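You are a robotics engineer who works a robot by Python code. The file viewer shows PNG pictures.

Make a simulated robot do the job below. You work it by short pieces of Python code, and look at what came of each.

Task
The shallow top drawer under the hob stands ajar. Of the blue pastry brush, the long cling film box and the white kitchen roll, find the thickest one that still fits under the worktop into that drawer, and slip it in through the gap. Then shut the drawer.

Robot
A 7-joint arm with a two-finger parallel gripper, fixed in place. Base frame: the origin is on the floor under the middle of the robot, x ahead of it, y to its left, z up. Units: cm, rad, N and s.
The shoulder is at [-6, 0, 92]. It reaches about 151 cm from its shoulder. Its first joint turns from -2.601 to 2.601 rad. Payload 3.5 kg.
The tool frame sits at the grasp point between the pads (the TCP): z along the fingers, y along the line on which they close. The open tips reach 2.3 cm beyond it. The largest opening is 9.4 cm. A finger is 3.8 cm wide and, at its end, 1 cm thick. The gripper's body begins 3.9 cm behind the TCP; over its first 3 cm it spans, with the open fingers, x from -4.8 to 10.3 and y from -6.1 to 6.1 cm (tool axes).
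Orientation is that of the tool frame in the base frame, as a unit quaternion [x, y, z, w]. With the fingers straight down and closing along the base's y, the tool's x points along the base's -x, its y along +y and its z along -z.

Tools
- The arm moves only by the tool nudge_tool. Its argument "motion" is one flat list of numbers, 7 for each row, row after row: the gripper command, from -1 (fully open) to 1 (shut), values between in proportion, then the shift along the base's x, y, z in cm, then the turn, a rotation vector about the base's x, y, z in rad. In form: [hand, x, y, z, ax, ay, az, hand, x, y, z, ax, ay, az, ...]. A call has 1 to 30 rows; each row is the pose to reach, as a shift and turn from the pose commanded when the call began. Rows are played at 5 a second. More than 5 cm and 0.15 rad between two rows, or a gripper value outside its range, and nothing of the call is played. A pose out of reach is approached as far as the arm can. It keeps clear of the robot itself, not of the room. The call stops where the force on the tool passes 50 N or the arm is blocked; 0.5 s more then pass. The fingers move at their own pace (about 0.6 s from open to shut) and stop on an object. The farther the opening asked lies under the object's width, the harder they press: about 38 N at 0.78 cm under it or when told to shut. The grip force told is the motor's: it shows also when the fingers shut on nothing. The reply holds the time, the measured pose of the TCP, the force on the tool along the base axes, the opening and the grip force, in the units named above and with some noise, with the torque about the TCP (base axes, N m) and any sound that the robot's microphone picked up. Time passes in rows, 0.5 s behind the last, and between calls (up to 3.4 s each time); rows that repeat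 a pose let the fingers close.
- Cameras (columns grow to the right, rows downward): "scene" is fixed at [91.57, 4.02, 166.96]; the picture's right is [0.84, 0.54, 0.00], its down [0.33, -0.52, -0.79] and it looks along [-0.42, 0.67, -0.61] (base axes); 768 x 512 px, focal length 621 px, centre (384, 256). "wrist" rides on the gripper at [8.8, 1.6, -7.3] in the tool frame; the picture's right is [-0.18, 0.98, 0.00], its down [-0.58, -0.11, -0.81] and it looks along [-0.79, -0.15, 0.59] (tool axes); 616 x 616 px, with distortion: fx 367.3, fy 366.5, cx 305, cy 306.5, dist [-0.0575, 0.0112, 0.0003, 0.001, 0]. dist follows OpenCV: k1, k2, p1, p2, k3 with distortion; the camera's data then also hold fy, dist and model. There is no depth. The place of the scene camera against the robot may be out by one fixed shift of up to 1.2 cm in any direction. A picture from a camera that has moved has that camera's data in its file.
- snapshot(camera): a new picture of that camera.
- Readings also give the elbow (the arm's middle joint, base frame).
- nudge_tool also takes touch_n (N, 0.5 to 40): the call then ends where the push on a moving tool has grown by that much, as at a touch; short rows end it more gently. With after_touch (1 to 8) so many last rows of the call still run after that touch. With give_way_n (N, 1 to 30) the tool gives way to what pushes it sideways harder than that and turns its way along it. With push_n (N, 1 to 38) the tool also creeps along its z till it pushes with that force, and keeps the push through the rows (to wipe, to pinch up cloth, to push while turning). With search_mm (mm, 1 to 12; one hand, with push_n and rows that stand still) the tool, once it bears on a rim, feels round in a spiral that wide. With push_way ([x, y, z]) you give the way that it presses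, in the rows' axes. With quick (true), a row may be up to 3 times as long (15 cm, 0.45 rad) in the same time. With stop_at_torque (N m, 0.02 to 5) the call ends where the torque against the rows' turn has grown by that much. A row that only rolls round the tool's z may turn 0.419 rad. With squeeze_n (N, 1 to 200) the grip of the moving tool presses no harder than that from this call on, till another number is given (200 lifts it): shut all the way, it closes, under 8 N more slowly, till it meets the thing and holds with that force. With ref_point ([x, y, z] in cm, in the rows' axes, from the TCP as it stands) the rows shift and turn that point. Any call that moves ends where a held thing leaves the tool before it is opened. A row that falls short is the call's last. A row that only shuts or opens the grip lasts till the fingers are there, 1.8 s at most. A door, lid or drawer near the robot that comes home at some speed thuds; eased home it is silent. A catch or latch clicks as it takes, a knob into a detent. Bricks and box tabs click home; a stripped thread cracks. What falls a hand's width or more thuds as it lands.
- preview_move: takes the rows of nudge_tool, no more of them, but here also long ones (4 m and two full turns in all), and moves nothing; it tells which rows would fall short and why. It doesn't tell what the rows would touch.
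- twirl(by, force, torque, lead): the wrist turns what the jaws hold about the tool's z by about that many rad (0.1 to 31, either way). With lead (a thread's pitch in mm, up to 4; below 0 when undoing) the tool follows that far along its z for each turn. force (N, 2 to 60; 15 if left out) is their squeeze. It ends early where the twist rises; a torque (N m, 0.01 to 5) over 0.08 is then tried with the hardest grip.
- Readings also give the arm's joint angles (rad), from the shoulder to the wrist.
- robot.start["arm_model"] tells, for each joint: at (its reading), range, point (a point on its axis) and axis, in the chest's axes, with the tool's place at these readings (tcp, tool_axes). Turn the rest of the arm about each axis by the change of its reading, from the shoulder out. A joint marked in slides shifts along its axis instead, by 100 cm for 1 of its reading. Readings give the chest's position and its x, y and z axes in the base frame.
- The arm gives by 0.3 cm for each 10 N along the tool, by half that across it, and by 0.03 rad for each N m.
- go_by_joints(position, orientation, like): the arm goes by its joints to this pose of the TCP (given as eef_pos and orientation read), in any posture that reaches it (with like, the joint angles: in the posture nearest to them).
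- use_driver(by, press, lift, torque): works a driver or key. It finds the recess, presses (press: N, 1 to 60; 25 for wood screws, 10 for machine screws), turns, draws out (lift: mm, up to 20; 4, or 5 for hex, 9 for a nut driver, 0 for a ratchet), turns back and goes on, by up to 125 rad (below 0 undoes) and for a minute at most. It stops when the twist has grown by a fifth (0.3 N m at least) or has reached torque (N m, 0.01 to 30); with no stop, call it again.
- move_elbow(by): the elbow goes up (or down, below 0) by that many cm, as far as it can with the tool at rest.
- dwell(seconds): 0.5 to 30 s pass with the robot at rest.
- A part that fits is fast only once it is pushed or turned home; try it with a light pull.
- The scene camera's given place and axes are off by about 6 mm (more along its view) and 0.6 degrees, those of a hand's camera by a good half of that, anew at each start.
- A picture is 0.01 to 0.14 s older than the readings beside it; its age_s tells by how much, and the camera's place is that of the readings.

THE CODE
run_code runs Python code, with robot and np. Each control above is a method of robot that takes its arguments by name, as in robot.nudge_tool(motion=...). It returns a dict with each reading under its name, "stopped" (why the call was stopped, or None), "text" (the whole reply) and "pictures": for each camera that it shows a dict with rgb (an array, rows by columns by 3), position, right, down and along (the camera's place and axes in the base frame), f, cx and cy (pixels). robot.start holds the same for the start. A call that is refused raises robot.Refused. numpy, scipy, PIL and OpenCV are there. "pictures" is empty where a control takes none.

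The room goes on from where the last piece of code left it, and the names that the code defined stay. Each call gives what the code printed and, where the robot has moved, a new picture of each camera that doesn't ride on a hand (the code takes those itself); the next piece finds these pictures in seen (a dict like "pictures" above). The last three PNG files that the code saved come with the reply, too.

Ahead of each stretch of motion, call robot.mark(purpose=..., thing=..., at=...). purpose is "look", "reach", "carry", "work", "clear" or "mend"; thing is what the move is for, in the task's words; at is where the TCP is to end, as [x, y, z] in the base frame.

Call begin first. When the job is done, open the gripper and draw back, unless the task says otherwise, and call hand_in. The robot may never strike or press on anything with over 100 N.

Request:
begin()

```text
The code runs in /workdir/runs/start0.
t: 0.0
eef_pos: [22.61, 107.41, 119.57]
orientation: [0.0, 1.0, -0.001, 0.0]
wrist_force: [0.1, -1.0, -0.5]
ft_torque: [0.0, 0.01, -0.01]
grip_width: 9.41
grip_force: 0.0
joint angles: [-1.309, 1.957, 0.33, 0.33, 0.0, -1.955, 1.309]
elbow: [20.27, 98.45, 133.28]
chest position: [-6.13, 0.17, 91.95]
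chest axes: [[1.0, 0.0004, 0.0005], [-0.0004, 1.0, -0.002], [-0.0005, 0.002, 1.0]]
at 0 s; pictures: scene
```

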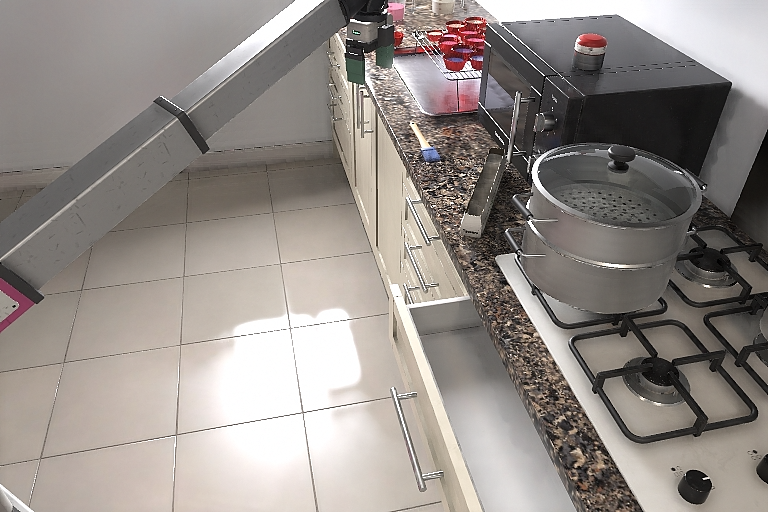

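```python
from PIL import Image
import cv2
print({k:v for k,v in robot.start.items() if k not in('pictures','text')})
s=robot.snapshot(camera='scene'); w=robot.snapshot(camera='wrist')
print(s.keys())
for n,r in(('scene',s),('wrist',w)):
    p=r['pictures'][n]; print({k:v for k,v in p.items() if k!='rgb'})
S0=s['pictures']['scene']; W0=w['pictures']['wrist']
Image.fromarray(S0['rgb']).resize((1536,1024),Image.LANCZOS).save('s0.png')
Image.fromarray(W0['rgb']).resize((1232,1232),Image.LANCZOS).save('w0.png')
```

```text
{'stopped': None, 't': 0.0, 'eef_pos': [22.61, 107.41, 119.57], 'orientation': [0.0, 1.0, -0.001, 0.0], 'wrist_force': [0.1, -1.0, -0.5], 'ft_torque': [0.0, 0.01, -0.01], 'grip_width': 9.41, 'grip_force': 0.0, 'joint angles': [-1.309, 1.957, 0.33, 0.33, 0.0, -1.955, 1.309], 'elbow': [20.27, 98.45, 133.28], 'chest position': [-6.13, 0.17, 91.95], 'chest axes': [[1.0, 0.0004, 0.0005], [-0.0004, 1.0, -0.002], [-0.0005, 0.002, 1.0]], 'arm_model': {'at': [-1.30865, 1.95651, 0.32899, 0.32899, 0.00017, -1.95564, 1.3083], 'range': [[-2.56563, 2.56563], [0.66323, 2.40855], [0.0, 0.40143], [0.0, 0.40143], [-2.86234, 2.86234], [-2.00713, 2.00713], [-3.00197, 3.00197]], 'point': [[0.04, -0.16, -12.91], [0.05, -0.18, 0.09], [18.05, 66.79, 28.39], [26.43, 98.0, 41.58], [26.43, 98.0, 41.58], [28.83, 106.94, 45.36], [28.83, 106.96, 38.86]], 'axis': [[-0.0005, 0.002, -1.0], [0.9658, -0.2591, -0.001], [0.2403, 0.8942, 0.3778], [0.2403, 0.8942, 0.3778], [0.2403, 0.8942, 0.3778], [0.9659, -0.2591, -0.0012], [-0.0004, 0.0029, -1.0]], 'slides': [False, False, True, True, False, False, False], 'tcp': [28.83, 106.99, 28.16], 'tool_axes': [[-1.0, -0.0005, 0.0004], [-0.0005, 1.0, 0.0029], [-0.0004, 0.0029, -1.0]]}}
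dict_keys(['stopped', 'text', 'taken', 'pictures'])
{'position': array([ 91.57,   4.02, 166.96]), 'right': array([0.8429, 0.5381, 0.    ]), 'down': array([ 0.3304, -0.5176, -0.7893]), 'along': array([-0.4247,  0.6652, -0.6141]), 'f': 621.2, 'cx': 384.0, 'cy': 256.0, 'age_s': 0.102}
{'position': array([ 13.86, 109.05, 126.81]), 'right': array([ 0.1843,  0.9829, -0.0029]), 'down': array([ 0.5819, -0.1068,  0.8063]), 'along': array([ 0.7921, -0.1503, -0.5915]), 'f': 367.3, 'cx': 305.0, 'cy': 306.5, 'fy': 366.5, 'dist': array([-0.0575,  0.0112,  0.0003,  0.001 ,  0.    ]), 'model': 'radial', 'age_s': 0.033}
at 0 s; pictures: s0.png, w0.png
```

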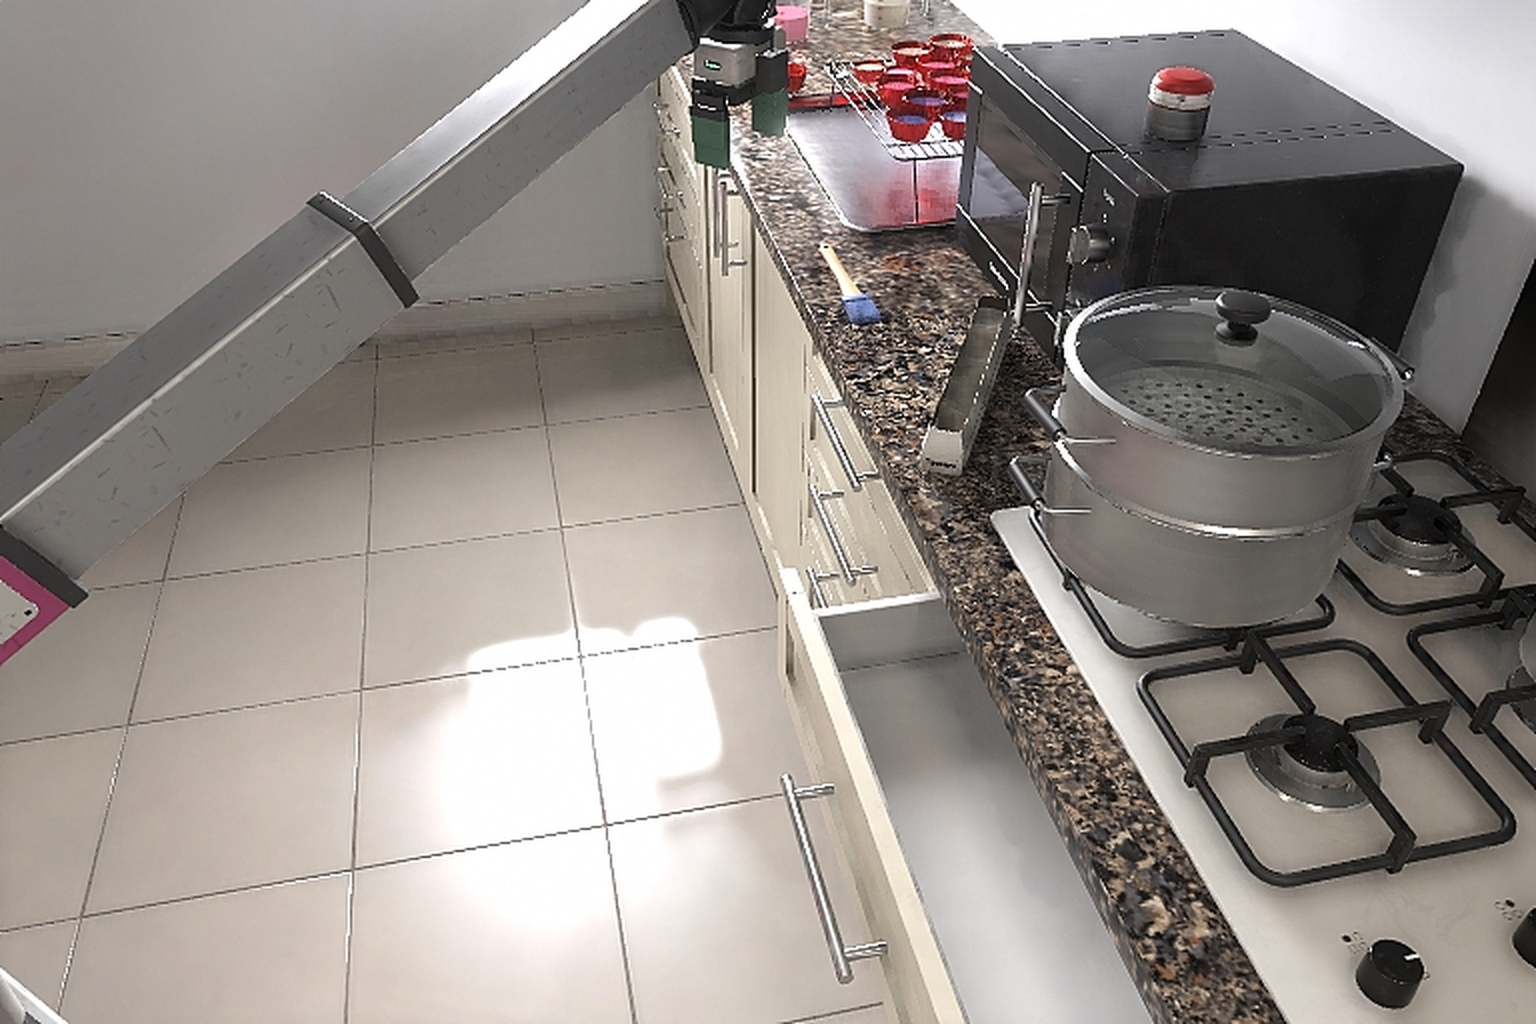

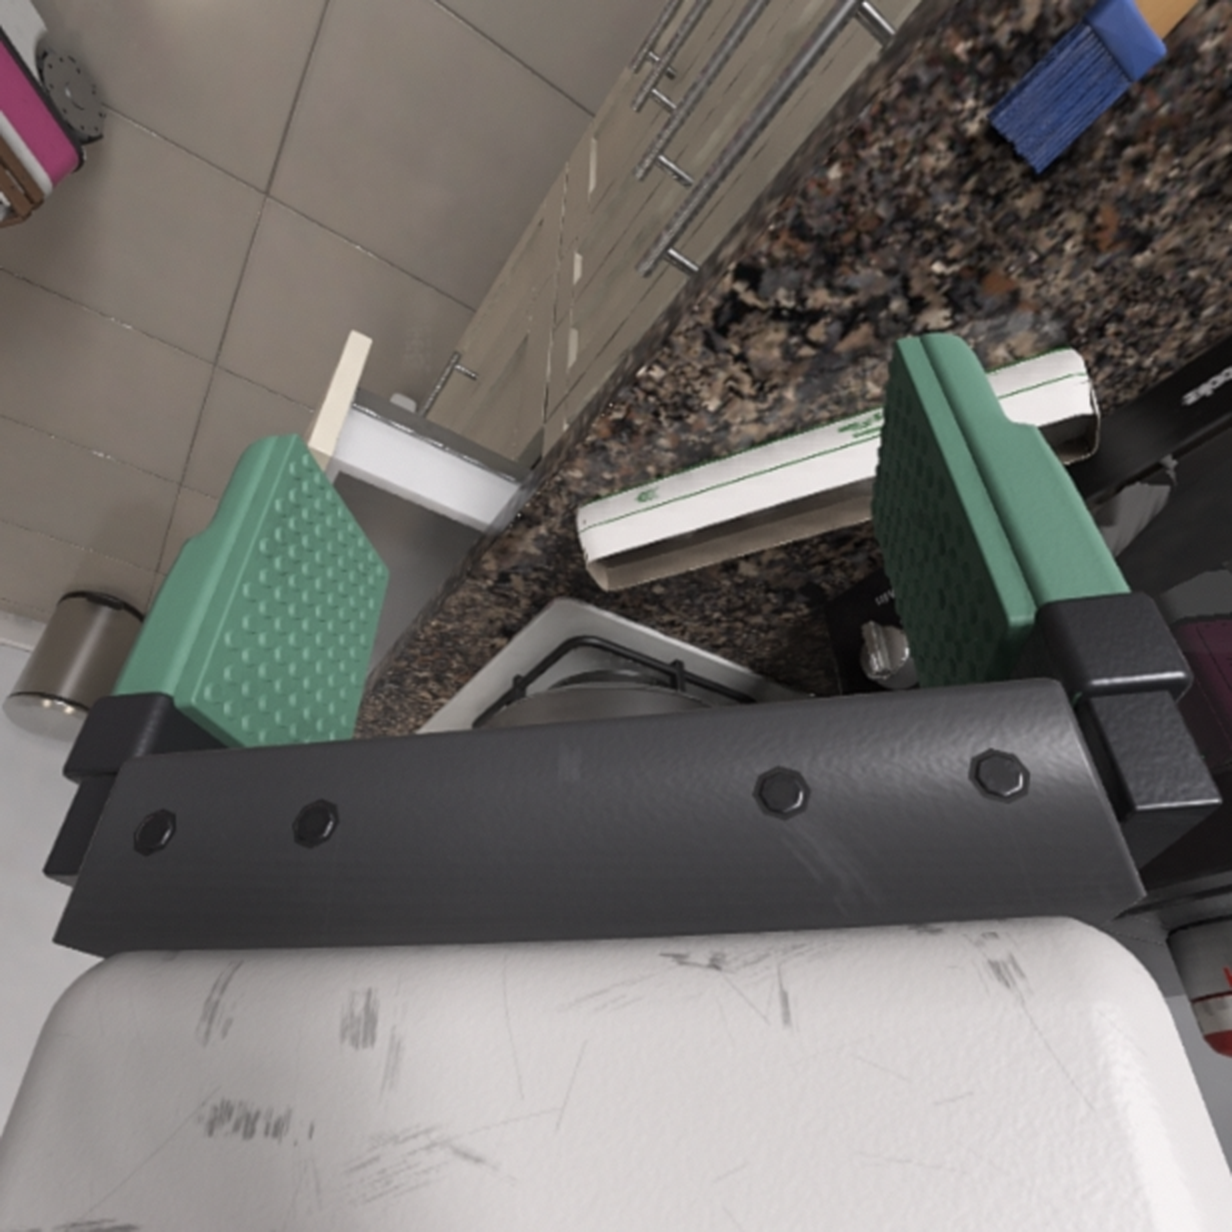

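```python
def crop(P,x0,y0,x1,y1,k,name,grid=True,gain=1.0):
    im=Image.fromarray(np.clip(P['rgb'][y0:y1,x0:x1].astype(float)*gain,0,255).astype(np.uint8)).resize(((x1-x0)*k,(y1-y0)*k),Image.BICUBIC)
    a=np.array(im).copy()
    if grid:
        st=10 if (x1-x0)<200 else 20
        for x in range((x0//st+1)*st,x1,st):
            X=int((x-x0+0.5)*k); cv2.line(a,(X,0),(X,8),(255,255,0),1); cv2.putText(a,str(x),(X-12,20),0,0.4,(255,255,0),1)
        for y in range((y0//st+1)*st,y1,st):
            Y=int((y-y0+0.5)*k); cv2.line(a,(0,Y),(8,Y),(255,255,0),1); cv2.putText(a,str(y),(10,Y+4),0,0.4,(255,255,0),1)
    Image.fromarray(a).save(name)
def ray(P,u,v):
    if 'dist' in P:
        K=np.array([[P['f'],0,P['cx']],[0,P['fy'],P['cy']],[0,0,1]])
        x,y=cv2.undistortPoints(np.array([[[u,v]]],float),K,np.array(P['dist']))[0,0]
    else: x,y=(u-P['cx'])/P['f'],(v-P['cy'])/P['f']
    d=P['along']+x*P['right']+y*P['down']; return np.array(P['position']),d/np.linalg.norm(d)
def atz(P,u,v,z):
    o,d=ray(P,u,v); return o+d*(z-o[2])/d[2]
def tri(*obs):
    A=np.zeros((3,3));b=np.zeros(3);R=[ray(*o) for o in obs]
    for o,d in R:
        M=np.eye(3)-np.outer(d,d);A+=M;b+=M@o
    p=np.linalg.solve(A,b)
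    return p.round(2),[round(float(np.linalg.norm(np.cross(p-o,d))),2) for o,d in R]
def proj(P,p):
    q=np.array(p,float)-P['position']; x,y=q@P['right']/(q@P['along']),q@P['down']/(q@P['along'])
    if 'dist' in P:
        k1,k2,p1,p2,k3=P['dist'];r2=x*x+y*y;s=1+k1*r2+k2*r2*r2
        x,y=x*s+2*p1*x*y+p2*(r2+2*x*x),y*s+p1*(r2+2*y*y)+2*p2*x*y
    return np.array([P['cx']+P['f']*x,P['cy']+P.get('fy',P['f'])*y])
crop(S0,370,0,520,100,8,'a.png')
crop(S0,400,110,540,260,8,'b.png')
crop(S0,370,260,520,400,8,'c.png')
```

```text
at 0 s; pictures: a.png, b.png, c.png
```

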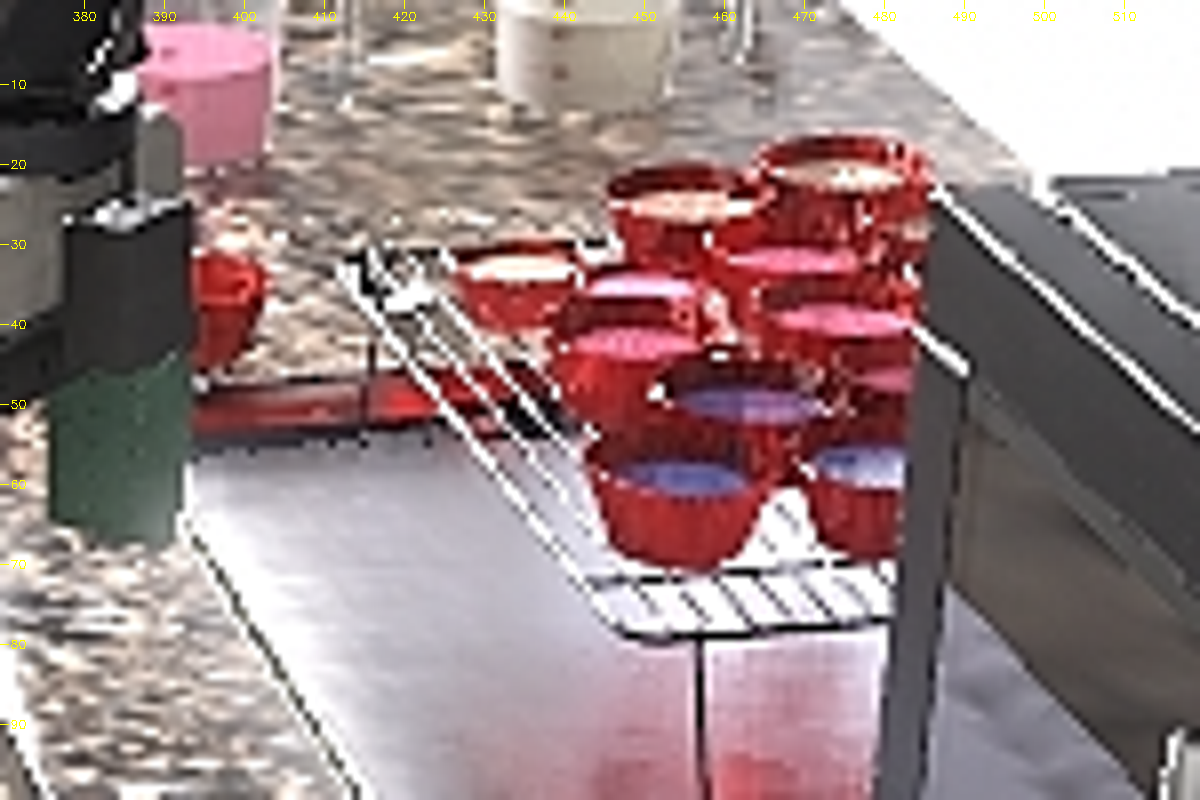

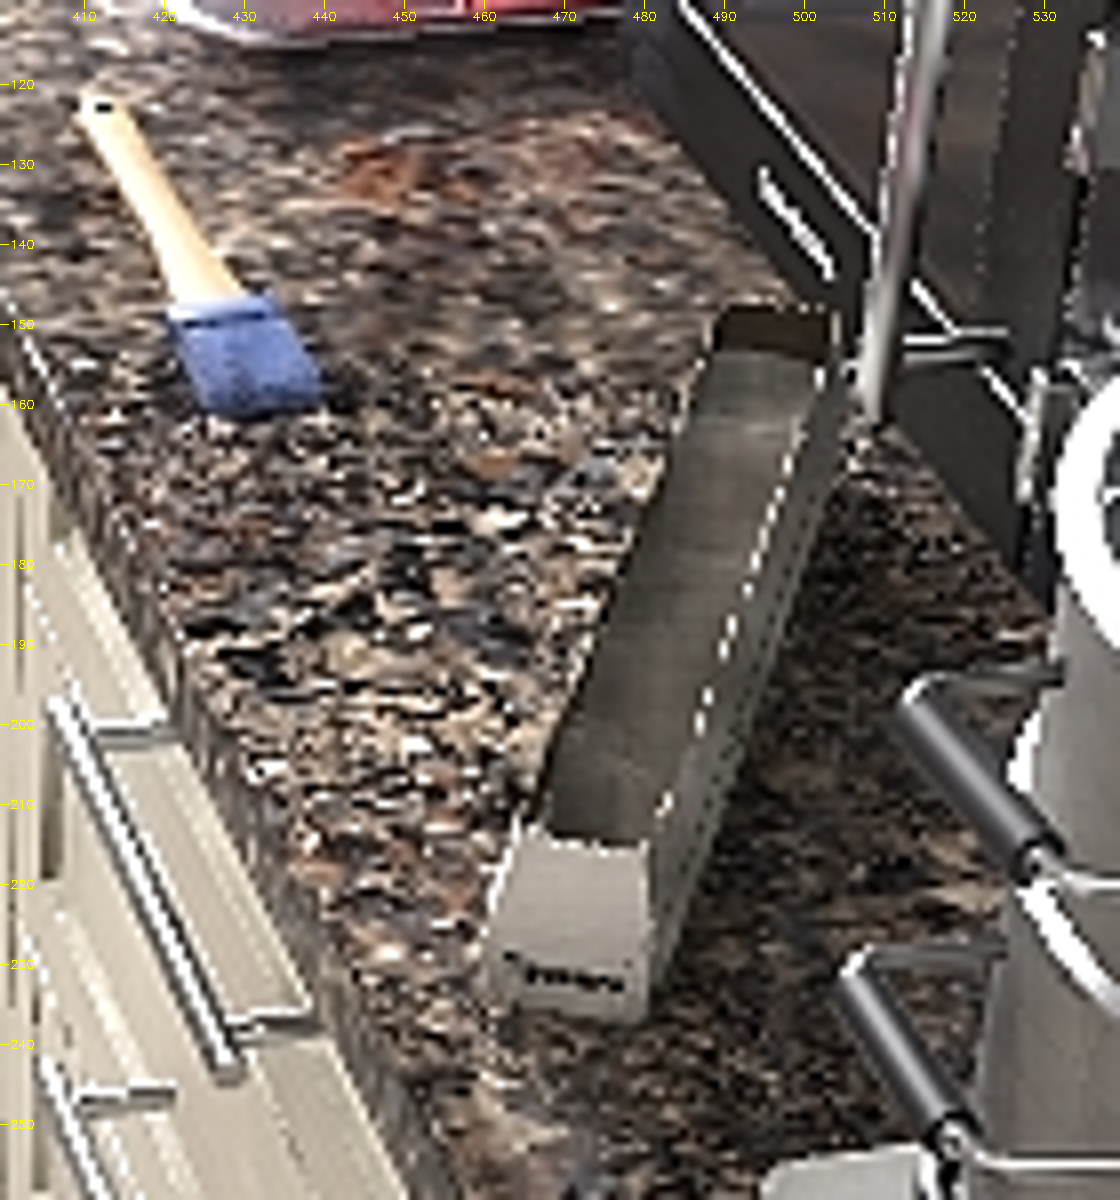

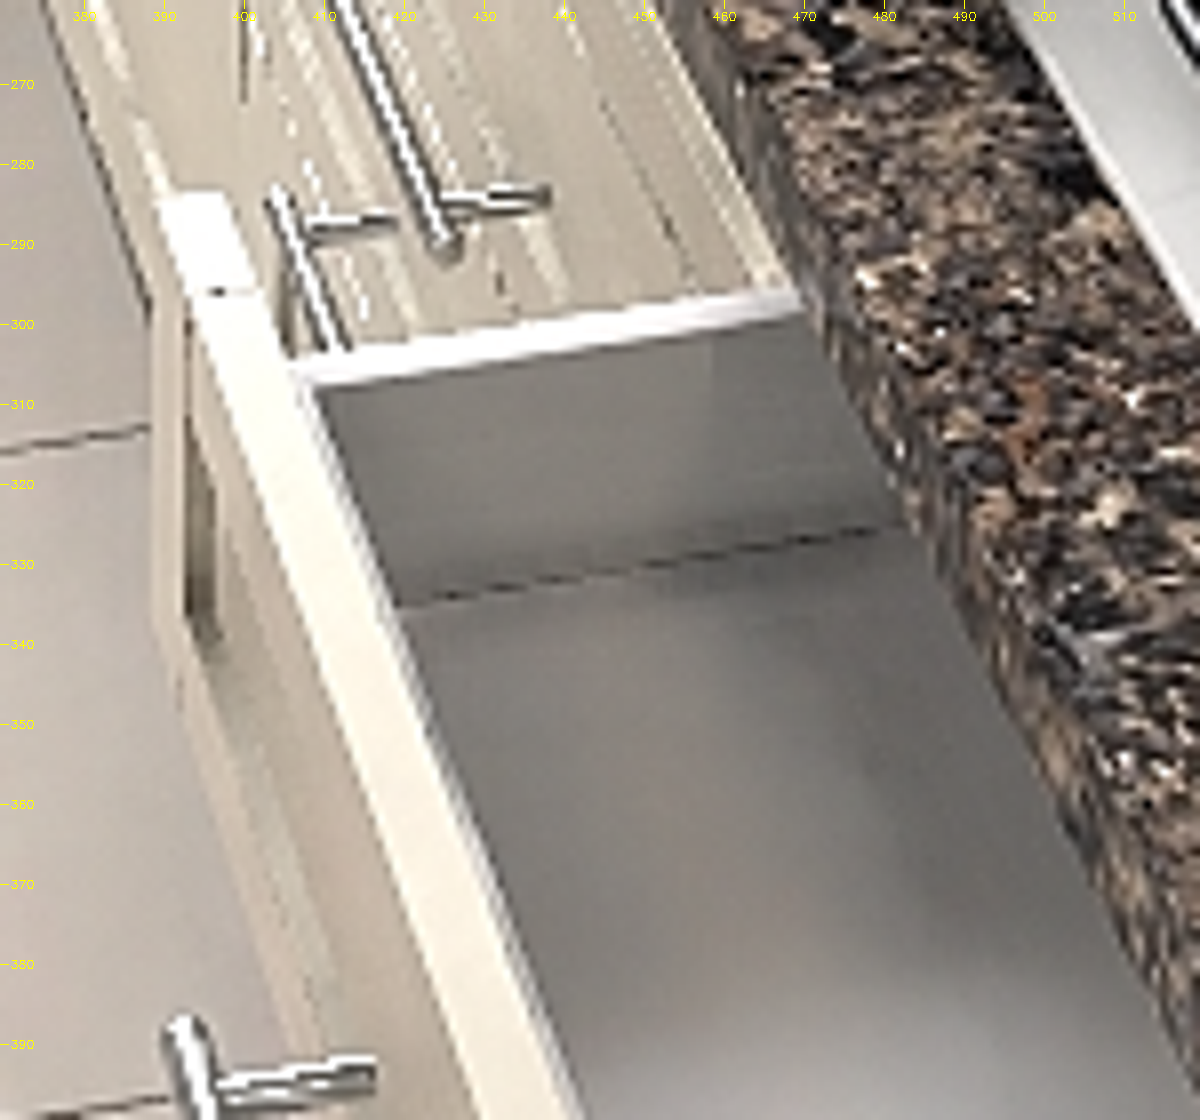

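```python
crop(W0,140,150,330,320,6,'a.png')
crop(W0,420,150,616,330,6,'b.png',gain=1.0)
crop(W0,440,0,616,140,6,'c.png',gain=1.3)
```

```text
at 0 s; pictures: a.png, b.png, c.png
```

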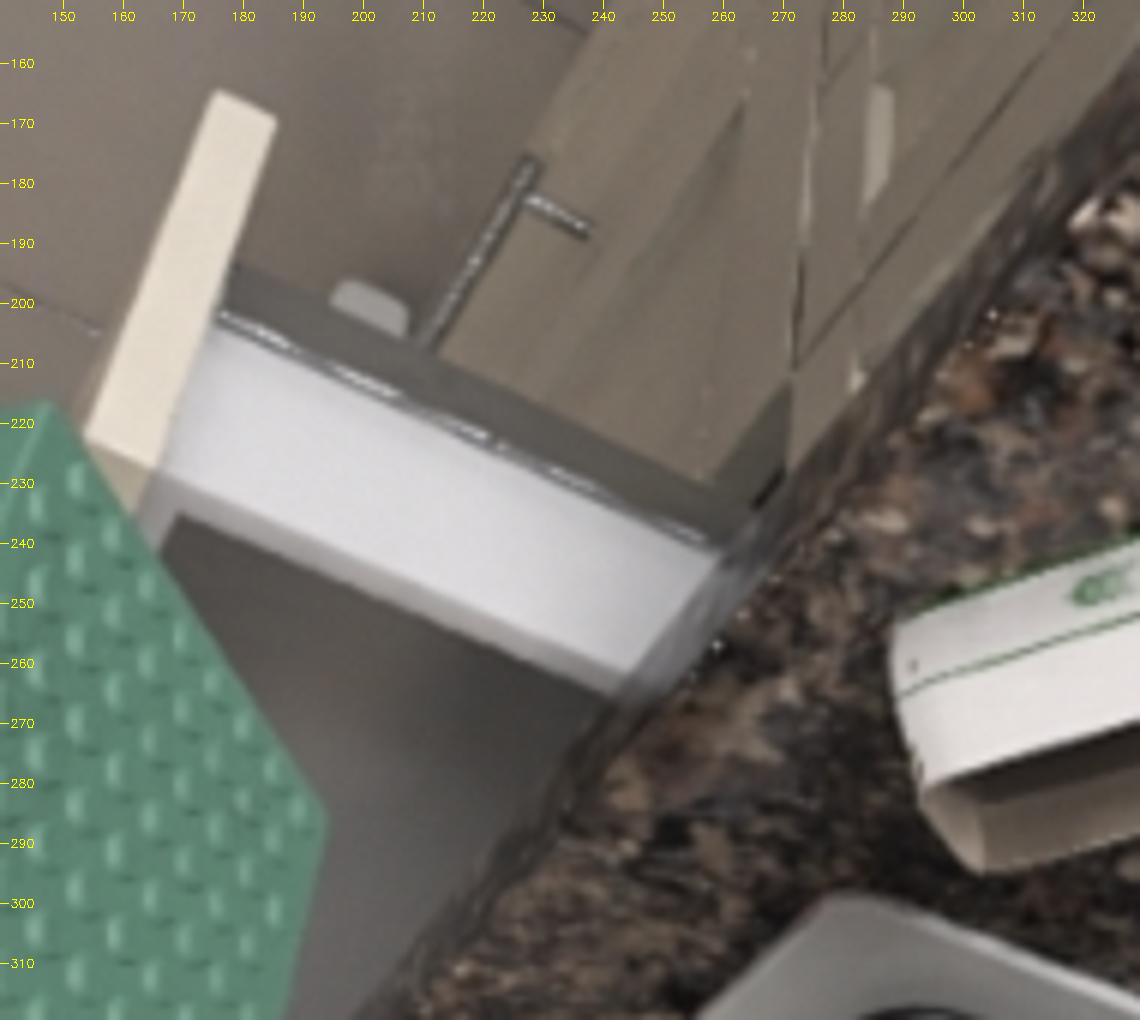

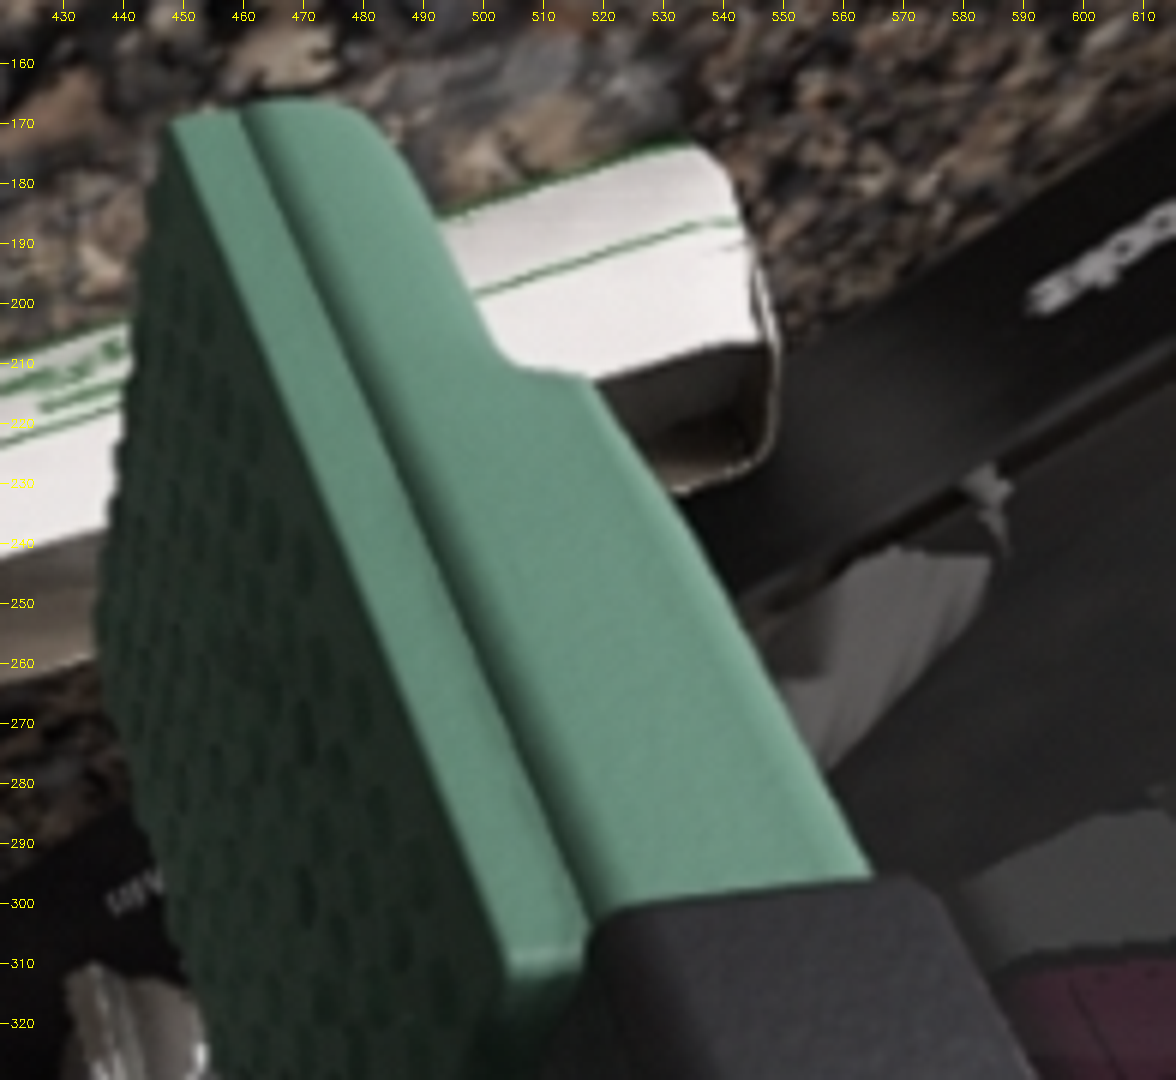

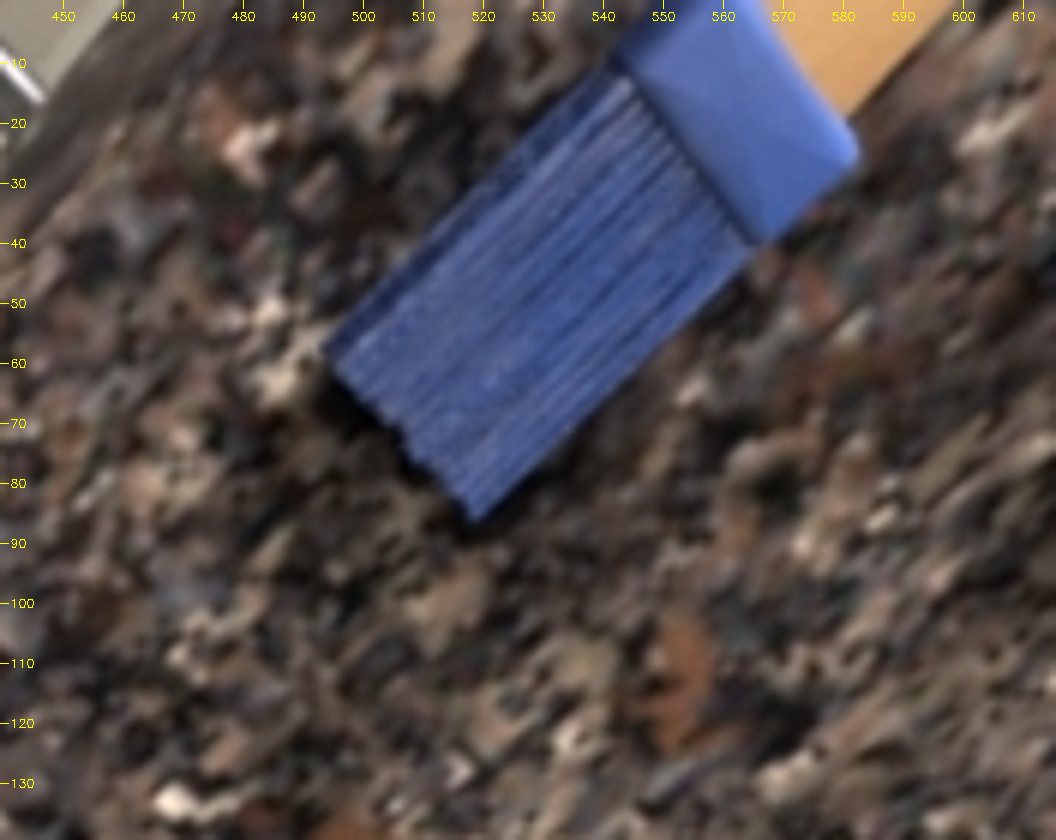

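```python
pts={
'brush tipL':((425.5,161),(494.5,59)),
'brush tipR':((439.5,158.5),(518.5,86)),
'front top outer':((389.5,284.3),(153.5,222)),
'front top inner':((397.3,283.5),(165.5,227.5)),
'drawer inner corner top':((409,307.7),(169,235)),
'hob corner':((495,257),(279,298.5)),
'box near top L':((464.5,213.5),(293,280.5)),
'box near top R':((480.5,215.5),(303,295)),
'box near bot L':((459.5,234),(289,253.5)),
'box far top L':((489,148.5),(545,206.5)),
'box far top R':((504,148.5),(547,226)),
'handle end':((428,243),(322,136)),
}
for k,(a,b) in pts.items(): print(k,*tri((S0,*a),(W0,*b)))
print(proj(S0,[22.61,107.41-4.7-0.5,119.57-2.3]),proj(S0,[22.61,107.41+4.7+0.5,119.57-2.3]))
crop(S0,330,0,410,95,10,'a.png',gain=1.4)
crop(S0,370,370,560,512,6,'b.png')
crop(S0,0,400,120,512,6,'c.png')
```

```text
brush tipL [ 28.15 122.39  92.23] [0.13, 0.13]
brush tipR [ 30.65 124.85  92.52] [0.11, 0.11]
front top outer [42.72 82.4  88.08] [0.07, 0.07]
front top inner [43.91 83.51 88.05] [0.0, 0.0]
drawer inner corner top [47.78 81.44 85.13] [0.1, 0.1]
hob corner [58.11 96.63 91.83] [0.18, 0.18]
box near top L [ 48.94 100.91  96.39] [0.13, 0.13]
box near top R [ 52.05 101.68  96.54] [0.21, 0.21]
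box near bot L [ 48.64 100.23  91.64] [0.02, 0.02]
box far top L [ 41.53 128.83  96.58] [0.08, 0.08]
box far top R [ 44.61 130.15  96.64] [0.17, 0.17]
handle end [ 38.37 106.44  81.38] [0.13, 0.13]
[357.73388178  85.27038799] [385.43916781  68.88983128]
at 0 s; pictures: a.png, b.png, c.png
```

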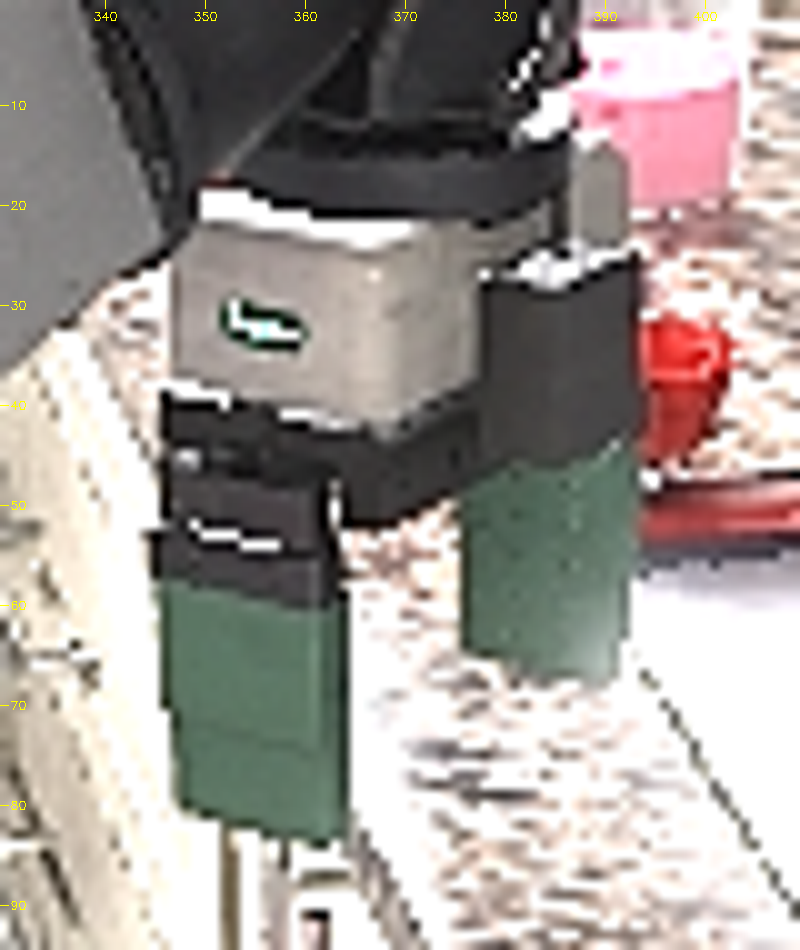

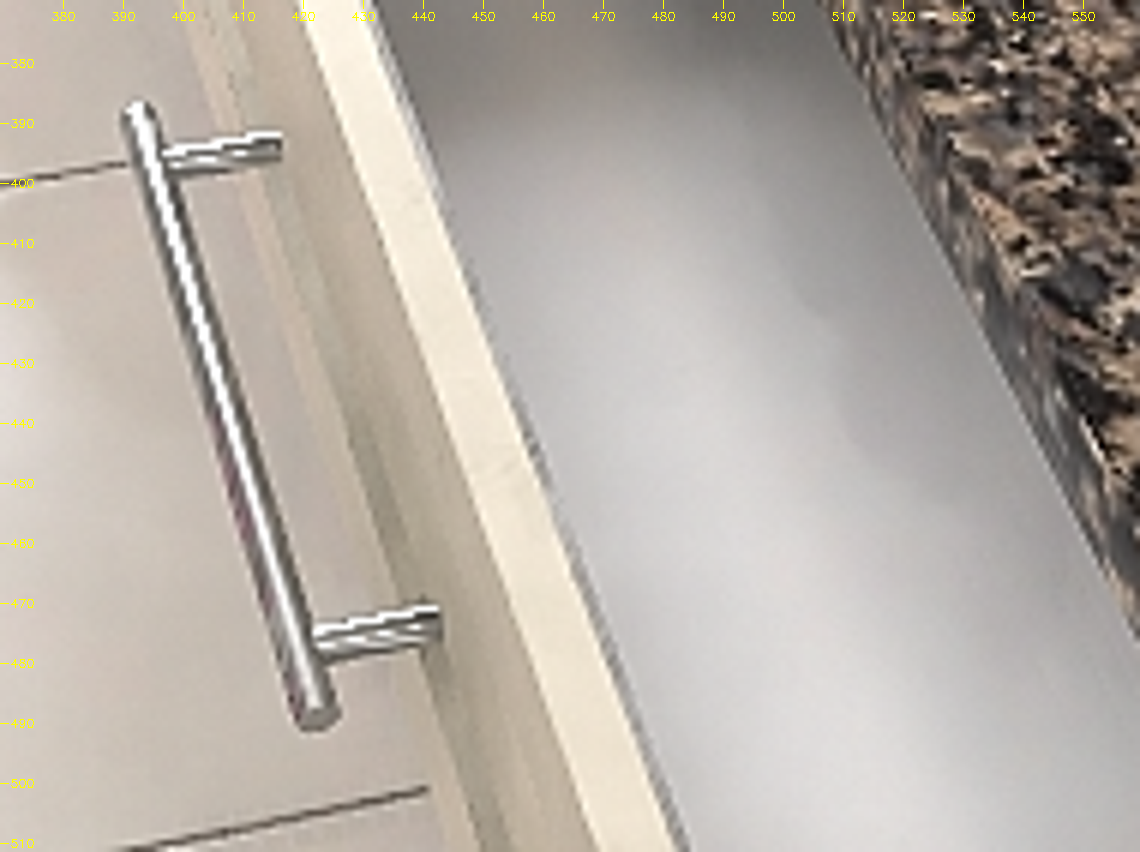

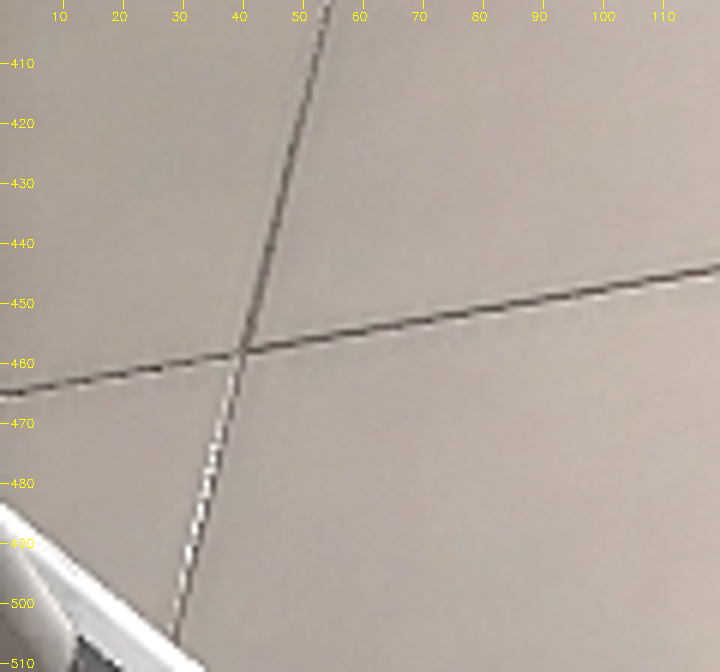

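```python
a=atz(S0,389.5,284.3,88.05); b=atz(S0,468.5,511,88.05)
e=(a-b)/np.linalg.norm(a-b); n=np.array([e[1],-e[0],0]); print(a,b,e,n,np.degrees(np.arctan2(n[1],n[0])))
def K(p): p=np.array(p); return np.array([p@n,p@e,p[2]]).round(2)
def B(k): return k[0]*n+k[1]*e+np.array([0,0,k[2]])
def atplane(P,u,v,nn,c):
    o,d=ray(P,u,v); return o+d*(c-o@nn)/(d@nn)
for k,(a_,b_) in pts.items(): print(k,K(tri((S0,*a_),(W0,*b_))[0]))
print('front inner',K(atz(S0,481.5,511,88.05)),'box wall',K(atz(S0,484.5,511,85.1)))
ec=K(tri((S0,409,307.7),(W0,169,235))[0])[1]
print('floor edge',K(atplane(S0,420,335.3,e,ec)),K(atplane(S0,478,325.6,e,ec)),'side top',K(atplane(S0,469,298,e,ec)))
for uv in [(470,297),(519,395),(507,370),(559,475),(452,261),(420,198)]: print('wt lower edge',K(atz(S0,*uv,88.5)))
for uv in [(245,261),(271,229),(320,166),(200,317)]: print('wt lower edge W',K(atz(W0,*uv,88.5)))
print('robot',K([-6,0,92]),'tcp',K([22.61,107.41,119.57]),'cam',K(S0['position']))
for uv in [(40,458),(302,412),(176,434),(290,328)]: print('tile',K(atz(S0,*uv,0)))
for uv in [(392,388),(422,488),(416,393.5),(442,473)]: print('handle',K(atz(S0,*uv,81.4)))
```

```text
[42.74909767 82.48399455 88.05      ] [76.89883182 48.25881527 88.05      ] [-0.70632613  0.70788657  0.        ] [0.70788657 0.70632613 0.        ] 44.93677965235339
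brush tipL [106.37  66.76  92.23]
brush tipR [109.88  66.73  92.52]
front top outer [88.44 28.16 88.08]
front top inner [90.07 28.1  88.05]
drawer inner corner top [91.35 23.9  85.13]
hob corner [109.39  27.36  91.83]
box near top L [105.92  36.87  96.39]
box near top R [108.66  35.21  96.54]
box near bot L [105.23  36.6   91.64]
box far top L [120.39  61.86  96.58]
box far top R [123.51  60.62  96.64]
handle end [102.34  48.25  81.38]
front inner [ 90.24 -20.53  88.05] box wall [ 91.5  -19.08  85.1 ]
floor edge [93.94 23.9  77.08] [106.27  23.9   77.23] side top [103.61  23.9   85.33]
wt lower edge [102.49  20.8   88.5 ]
wt lower edge [102.59  -3.28  88.5 ]
wt lower edge [102.65   2.09  88.5 ]
wt lower edge [102.65 -17.96  88.5 ]
wt lower edge [102.44  32.07  88.5 ]
wt lower edge [102.23  56.41  88.5 ]
wt lower edge W [102.21  28.73  88.5 ]
wt lower edge W [102.24  36.49  88.5 ]
wt lower edge W [102.03  48.13  88.5 ]
wt lower edge W [102.17  10.53  88.5 ]
robot [-4.25  4.24 92.  ] tcp [ 91.87  60.06 119.57] cam [ 67.66 -61.83 166.96]
tile [-11.82  71.35   0.  ]
tile [69.14 71.47  0.  ]
tile [28.8  71.46  0.  ]
tile [ 69.11 111.8    0.  ]
handle [84.49  8.28 81.4 ]
handle [ 84.58 -11.59  81.4 ]
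handle [88.31  6.18 81.4 ]
handle [88.28 -9.78 81.4 ]
at 0 s; pictures: none, as the robot has not moved
```

```python
from scipy.spatial.transform import Rotation as Rot, Slerp
for uv in [(479,120),(500,147),(530,183)]: print('mw bottom S',K(atz(S0,*uv,92.5)))
for uv in [(550,207),(615,167),(412,299),(441,283)]: print('mw bottom W',K(atz(W0,*uv,92.5)))
print('knob',K(tri((S0,541,122),(W0,440,327))[0]))
print('logo',K(tri((S0,503,143.5),(W0,592,200))[0]))
for c in (122,124,126): print('handle',K(atplane(S0,508.5,162,n,c)),K(atplane(S0,518,92,n,c)),K(atplane(S0,525,152,n,c+4)))
for uv in [(487,23),(585,96),(731,83)]: print('mw top',K(atz(S0,*uv,118)))
print('front bottom',K(atplane(W0,175.5,164.5,e,28.15)),K(atplane(W0,185.5,170,e,28.15)))
print('side outer',K(atplane(W0,175,204,e,25.1)),K(atplane(W0,259,242,e,25.1)),K(atplane(W0,179,193,e,25.5)))
crop(S0,470,0,768,330,4,'a.png',gain=1.5)
crop(W0,380,150,616,560,3,'b.png',gain=2.2)
```

```text
mw bottom S [126.28  84.86  92.5 ]
mw bottom S [126.33  69.06  92.5 ]
mw bottom S [126.83  51.13  92.5 ]
mw bottom W [125.63  61.43  92.5 ]
mw bottom W [126.1   68.37  92.5 ]
mw bottom W [125.65  39.77  92.5 ]
mw bottom W [126.23  44.87  92.5 ]
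knob [122.62  47.04 106.51]
logo [125.16  65.11  95.52]
handle [122.    53.74  97.12] [122.    53.87 113.79] [126.    54.38  98.87]
handle [124.    58.    94.55] [124.    58.13 111.84] [128.    58.36  96.54]
handle [126.    62.25  91.98] [126.    62.39 109.88] [130.    62.34  94.21]
mw top [126.24  85.99 118.  ]
mw top [129.54  40.18 118.  ]
mw top [160.98  39.75 118.  ]
front bottom [88.35 28.15 74.16] [90.05 28.15 74.26]
side outer [90.51 25.1  79.41] [105.78  25.1   79.15] [90.51 25.5  77.01]
at 0 s; pictures: a.png, b.png
```

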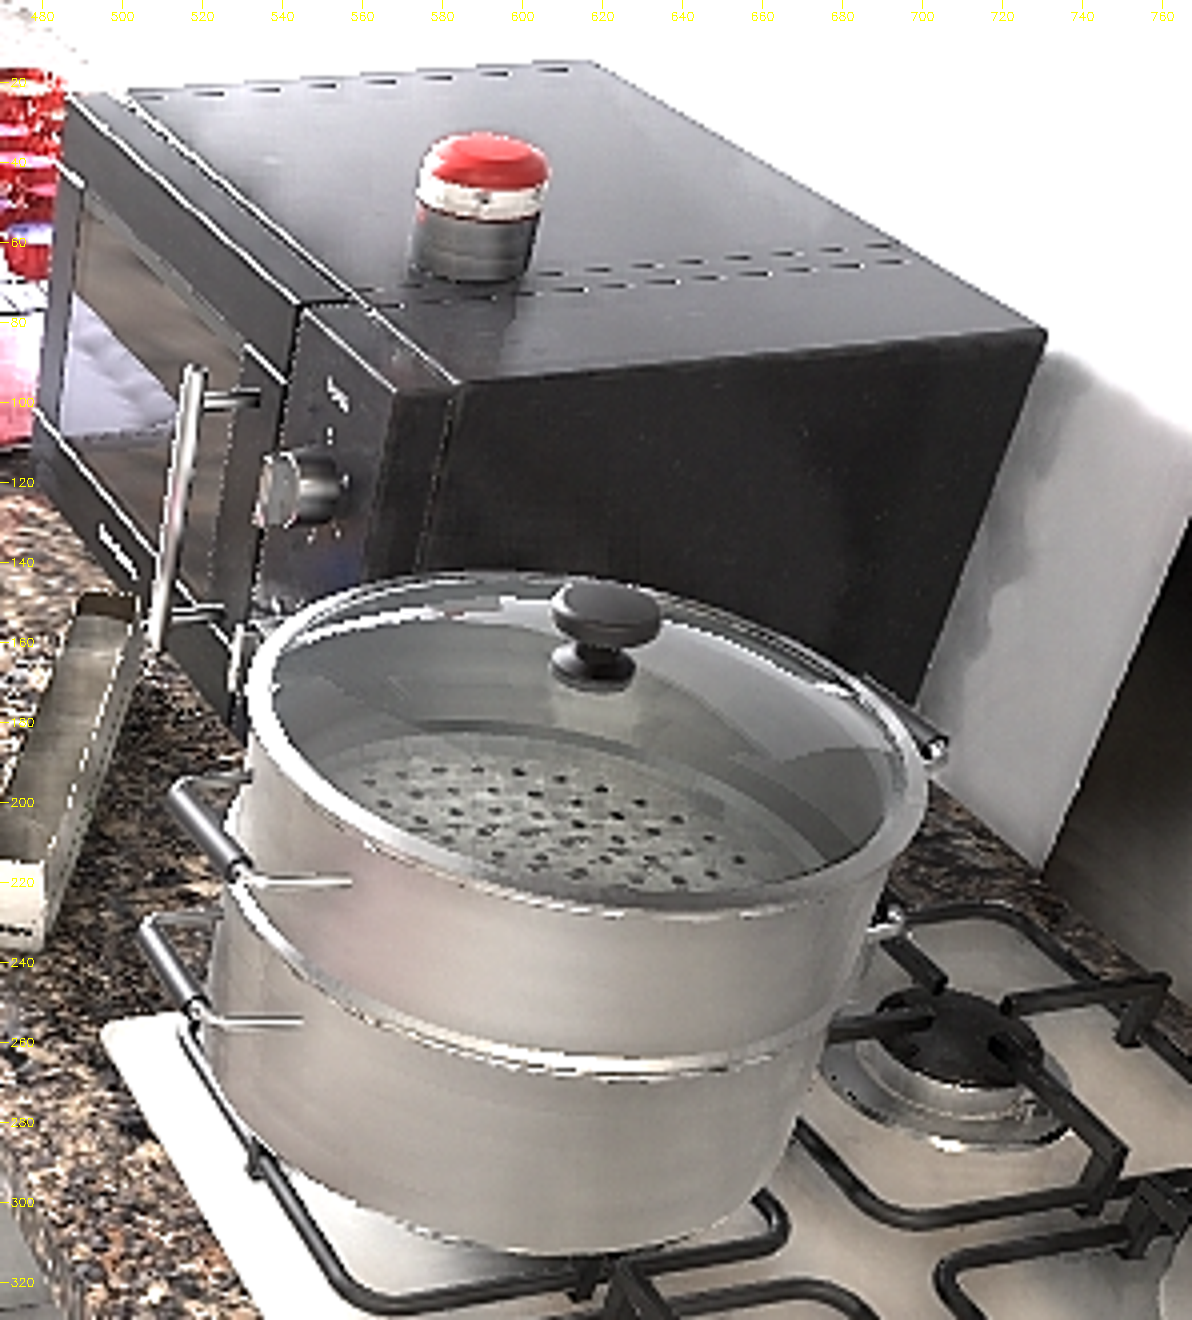

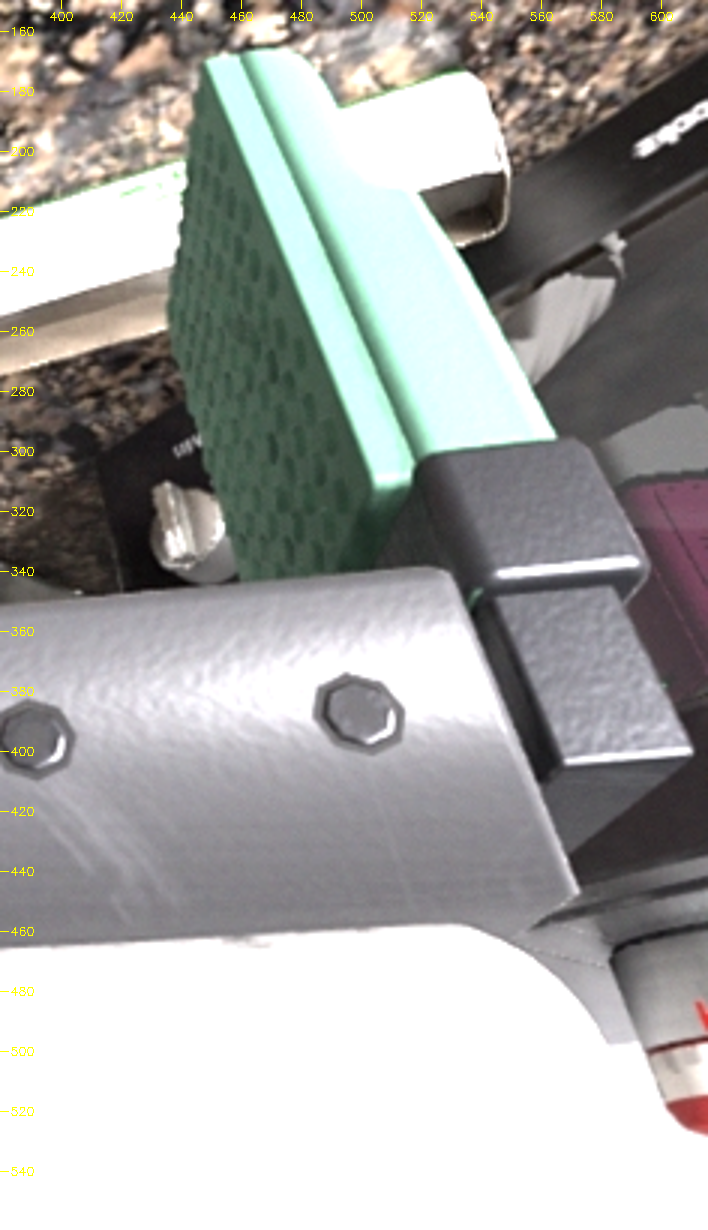

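```python
R0=Rot.from_quat(robot.start['orientation']); p0=np.array(robot.start['eef_pos'])
def T(p): return R0.inv().apply(p-p0).round(2)
for uv in [(65,379),(527,340)]: print('rail front',T(atz(W0,*uv,p0[2]+3.9)))
xr=T(atz(W0,527,340,p0[2]+3.9))[0]
for uv in [(27,470),(571,449),(609,401),(23,434),(592,338)]: print('rail',T(atplane(W0,*uv,np.array([1,0,0]),p0[0]-xr)))
for x in (2.2,2.5,3): 
    print(x,[T(atplane(W0,*uv,np.array([1,0,0]),p0[0]-x)) for uv in [(30,500),(0,570),(575,490),(615,585)]])
def draw(P,segs,box,k,name,gain=1.0):
    x0,y0,x1,y1=box
    a=np.array(Image.fromarray(np.clip(P['rgb'][y0:y1,x0:x1]*float(gain),0,255).astype(np.uint8)).resize(((x1-x0)*k,(y1-y0)*k),Image.BICUBIC)).copy()
    for s in segs:
        q=np.array([(proj(P,p)-[x0,y0]+0.5)*k for p in s]).astype(np.int32); cv2.polylines(a,[q],False,(255,255,0),1)
    Image.fromarray(a).save(name)
def circ(r,z,R=R0,p=p0): return [p+R.apply([r*np.cos(t),r*np.sin(t),z]) for t in np.linspace(0,2*np.pi,40)]
def rect(x,y,z,R=R0,p=p0): return [p+R.apply([a*x,b*y,z]) for a,b in[(1,1),(1,-1),(-1,-1),(-1,1),(1,1)]]
draw(S0,[rect(1.9,5.7,2.3),rect(1.9,4.7,2.3),rect(2.5,4.3,-5.5),circ(4.5,-10.5)],(320,0,420,100),10,'a.png',1.4)
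```

```text
rail front [ 2.58 -4.9  -3.89]
rail front [ 2.56  4.5  -3.91]
rail [ 2.56 -4.97 -5.79]
rail [ 2.56  4.51 -5.82]
rail [ 2.56  5.35 -5.13]
rail [ 2.56 -5.43 -5.08]
rail [ 2.56  5.58 -3.99]
2.2 [array([ 2.2 , -5.  , -6.26]), array([ 2.2 , -5.09, -7.39]), array([ 2.2 ,  4.52, -6.33]), array([ 2.2 ,  4.58, -7.5 ])]
2.5 [array([ 2.5, -4.7, -6.3]), array([ 2.5 , -4.78, -7.39]), array([ 2.5 ,  4.38, -6.37]), array([ 2.5 ,  4.44, -7.49])]
3 [array([ 3.  , -4.19, -6.38]), array([ 3.  , -4.27, -7.37]), array([ 3.  ,  4.16, -6.44]), array([ 3.  ,  4.22, -7.47])]
at 0 s; pictures: a.png
```

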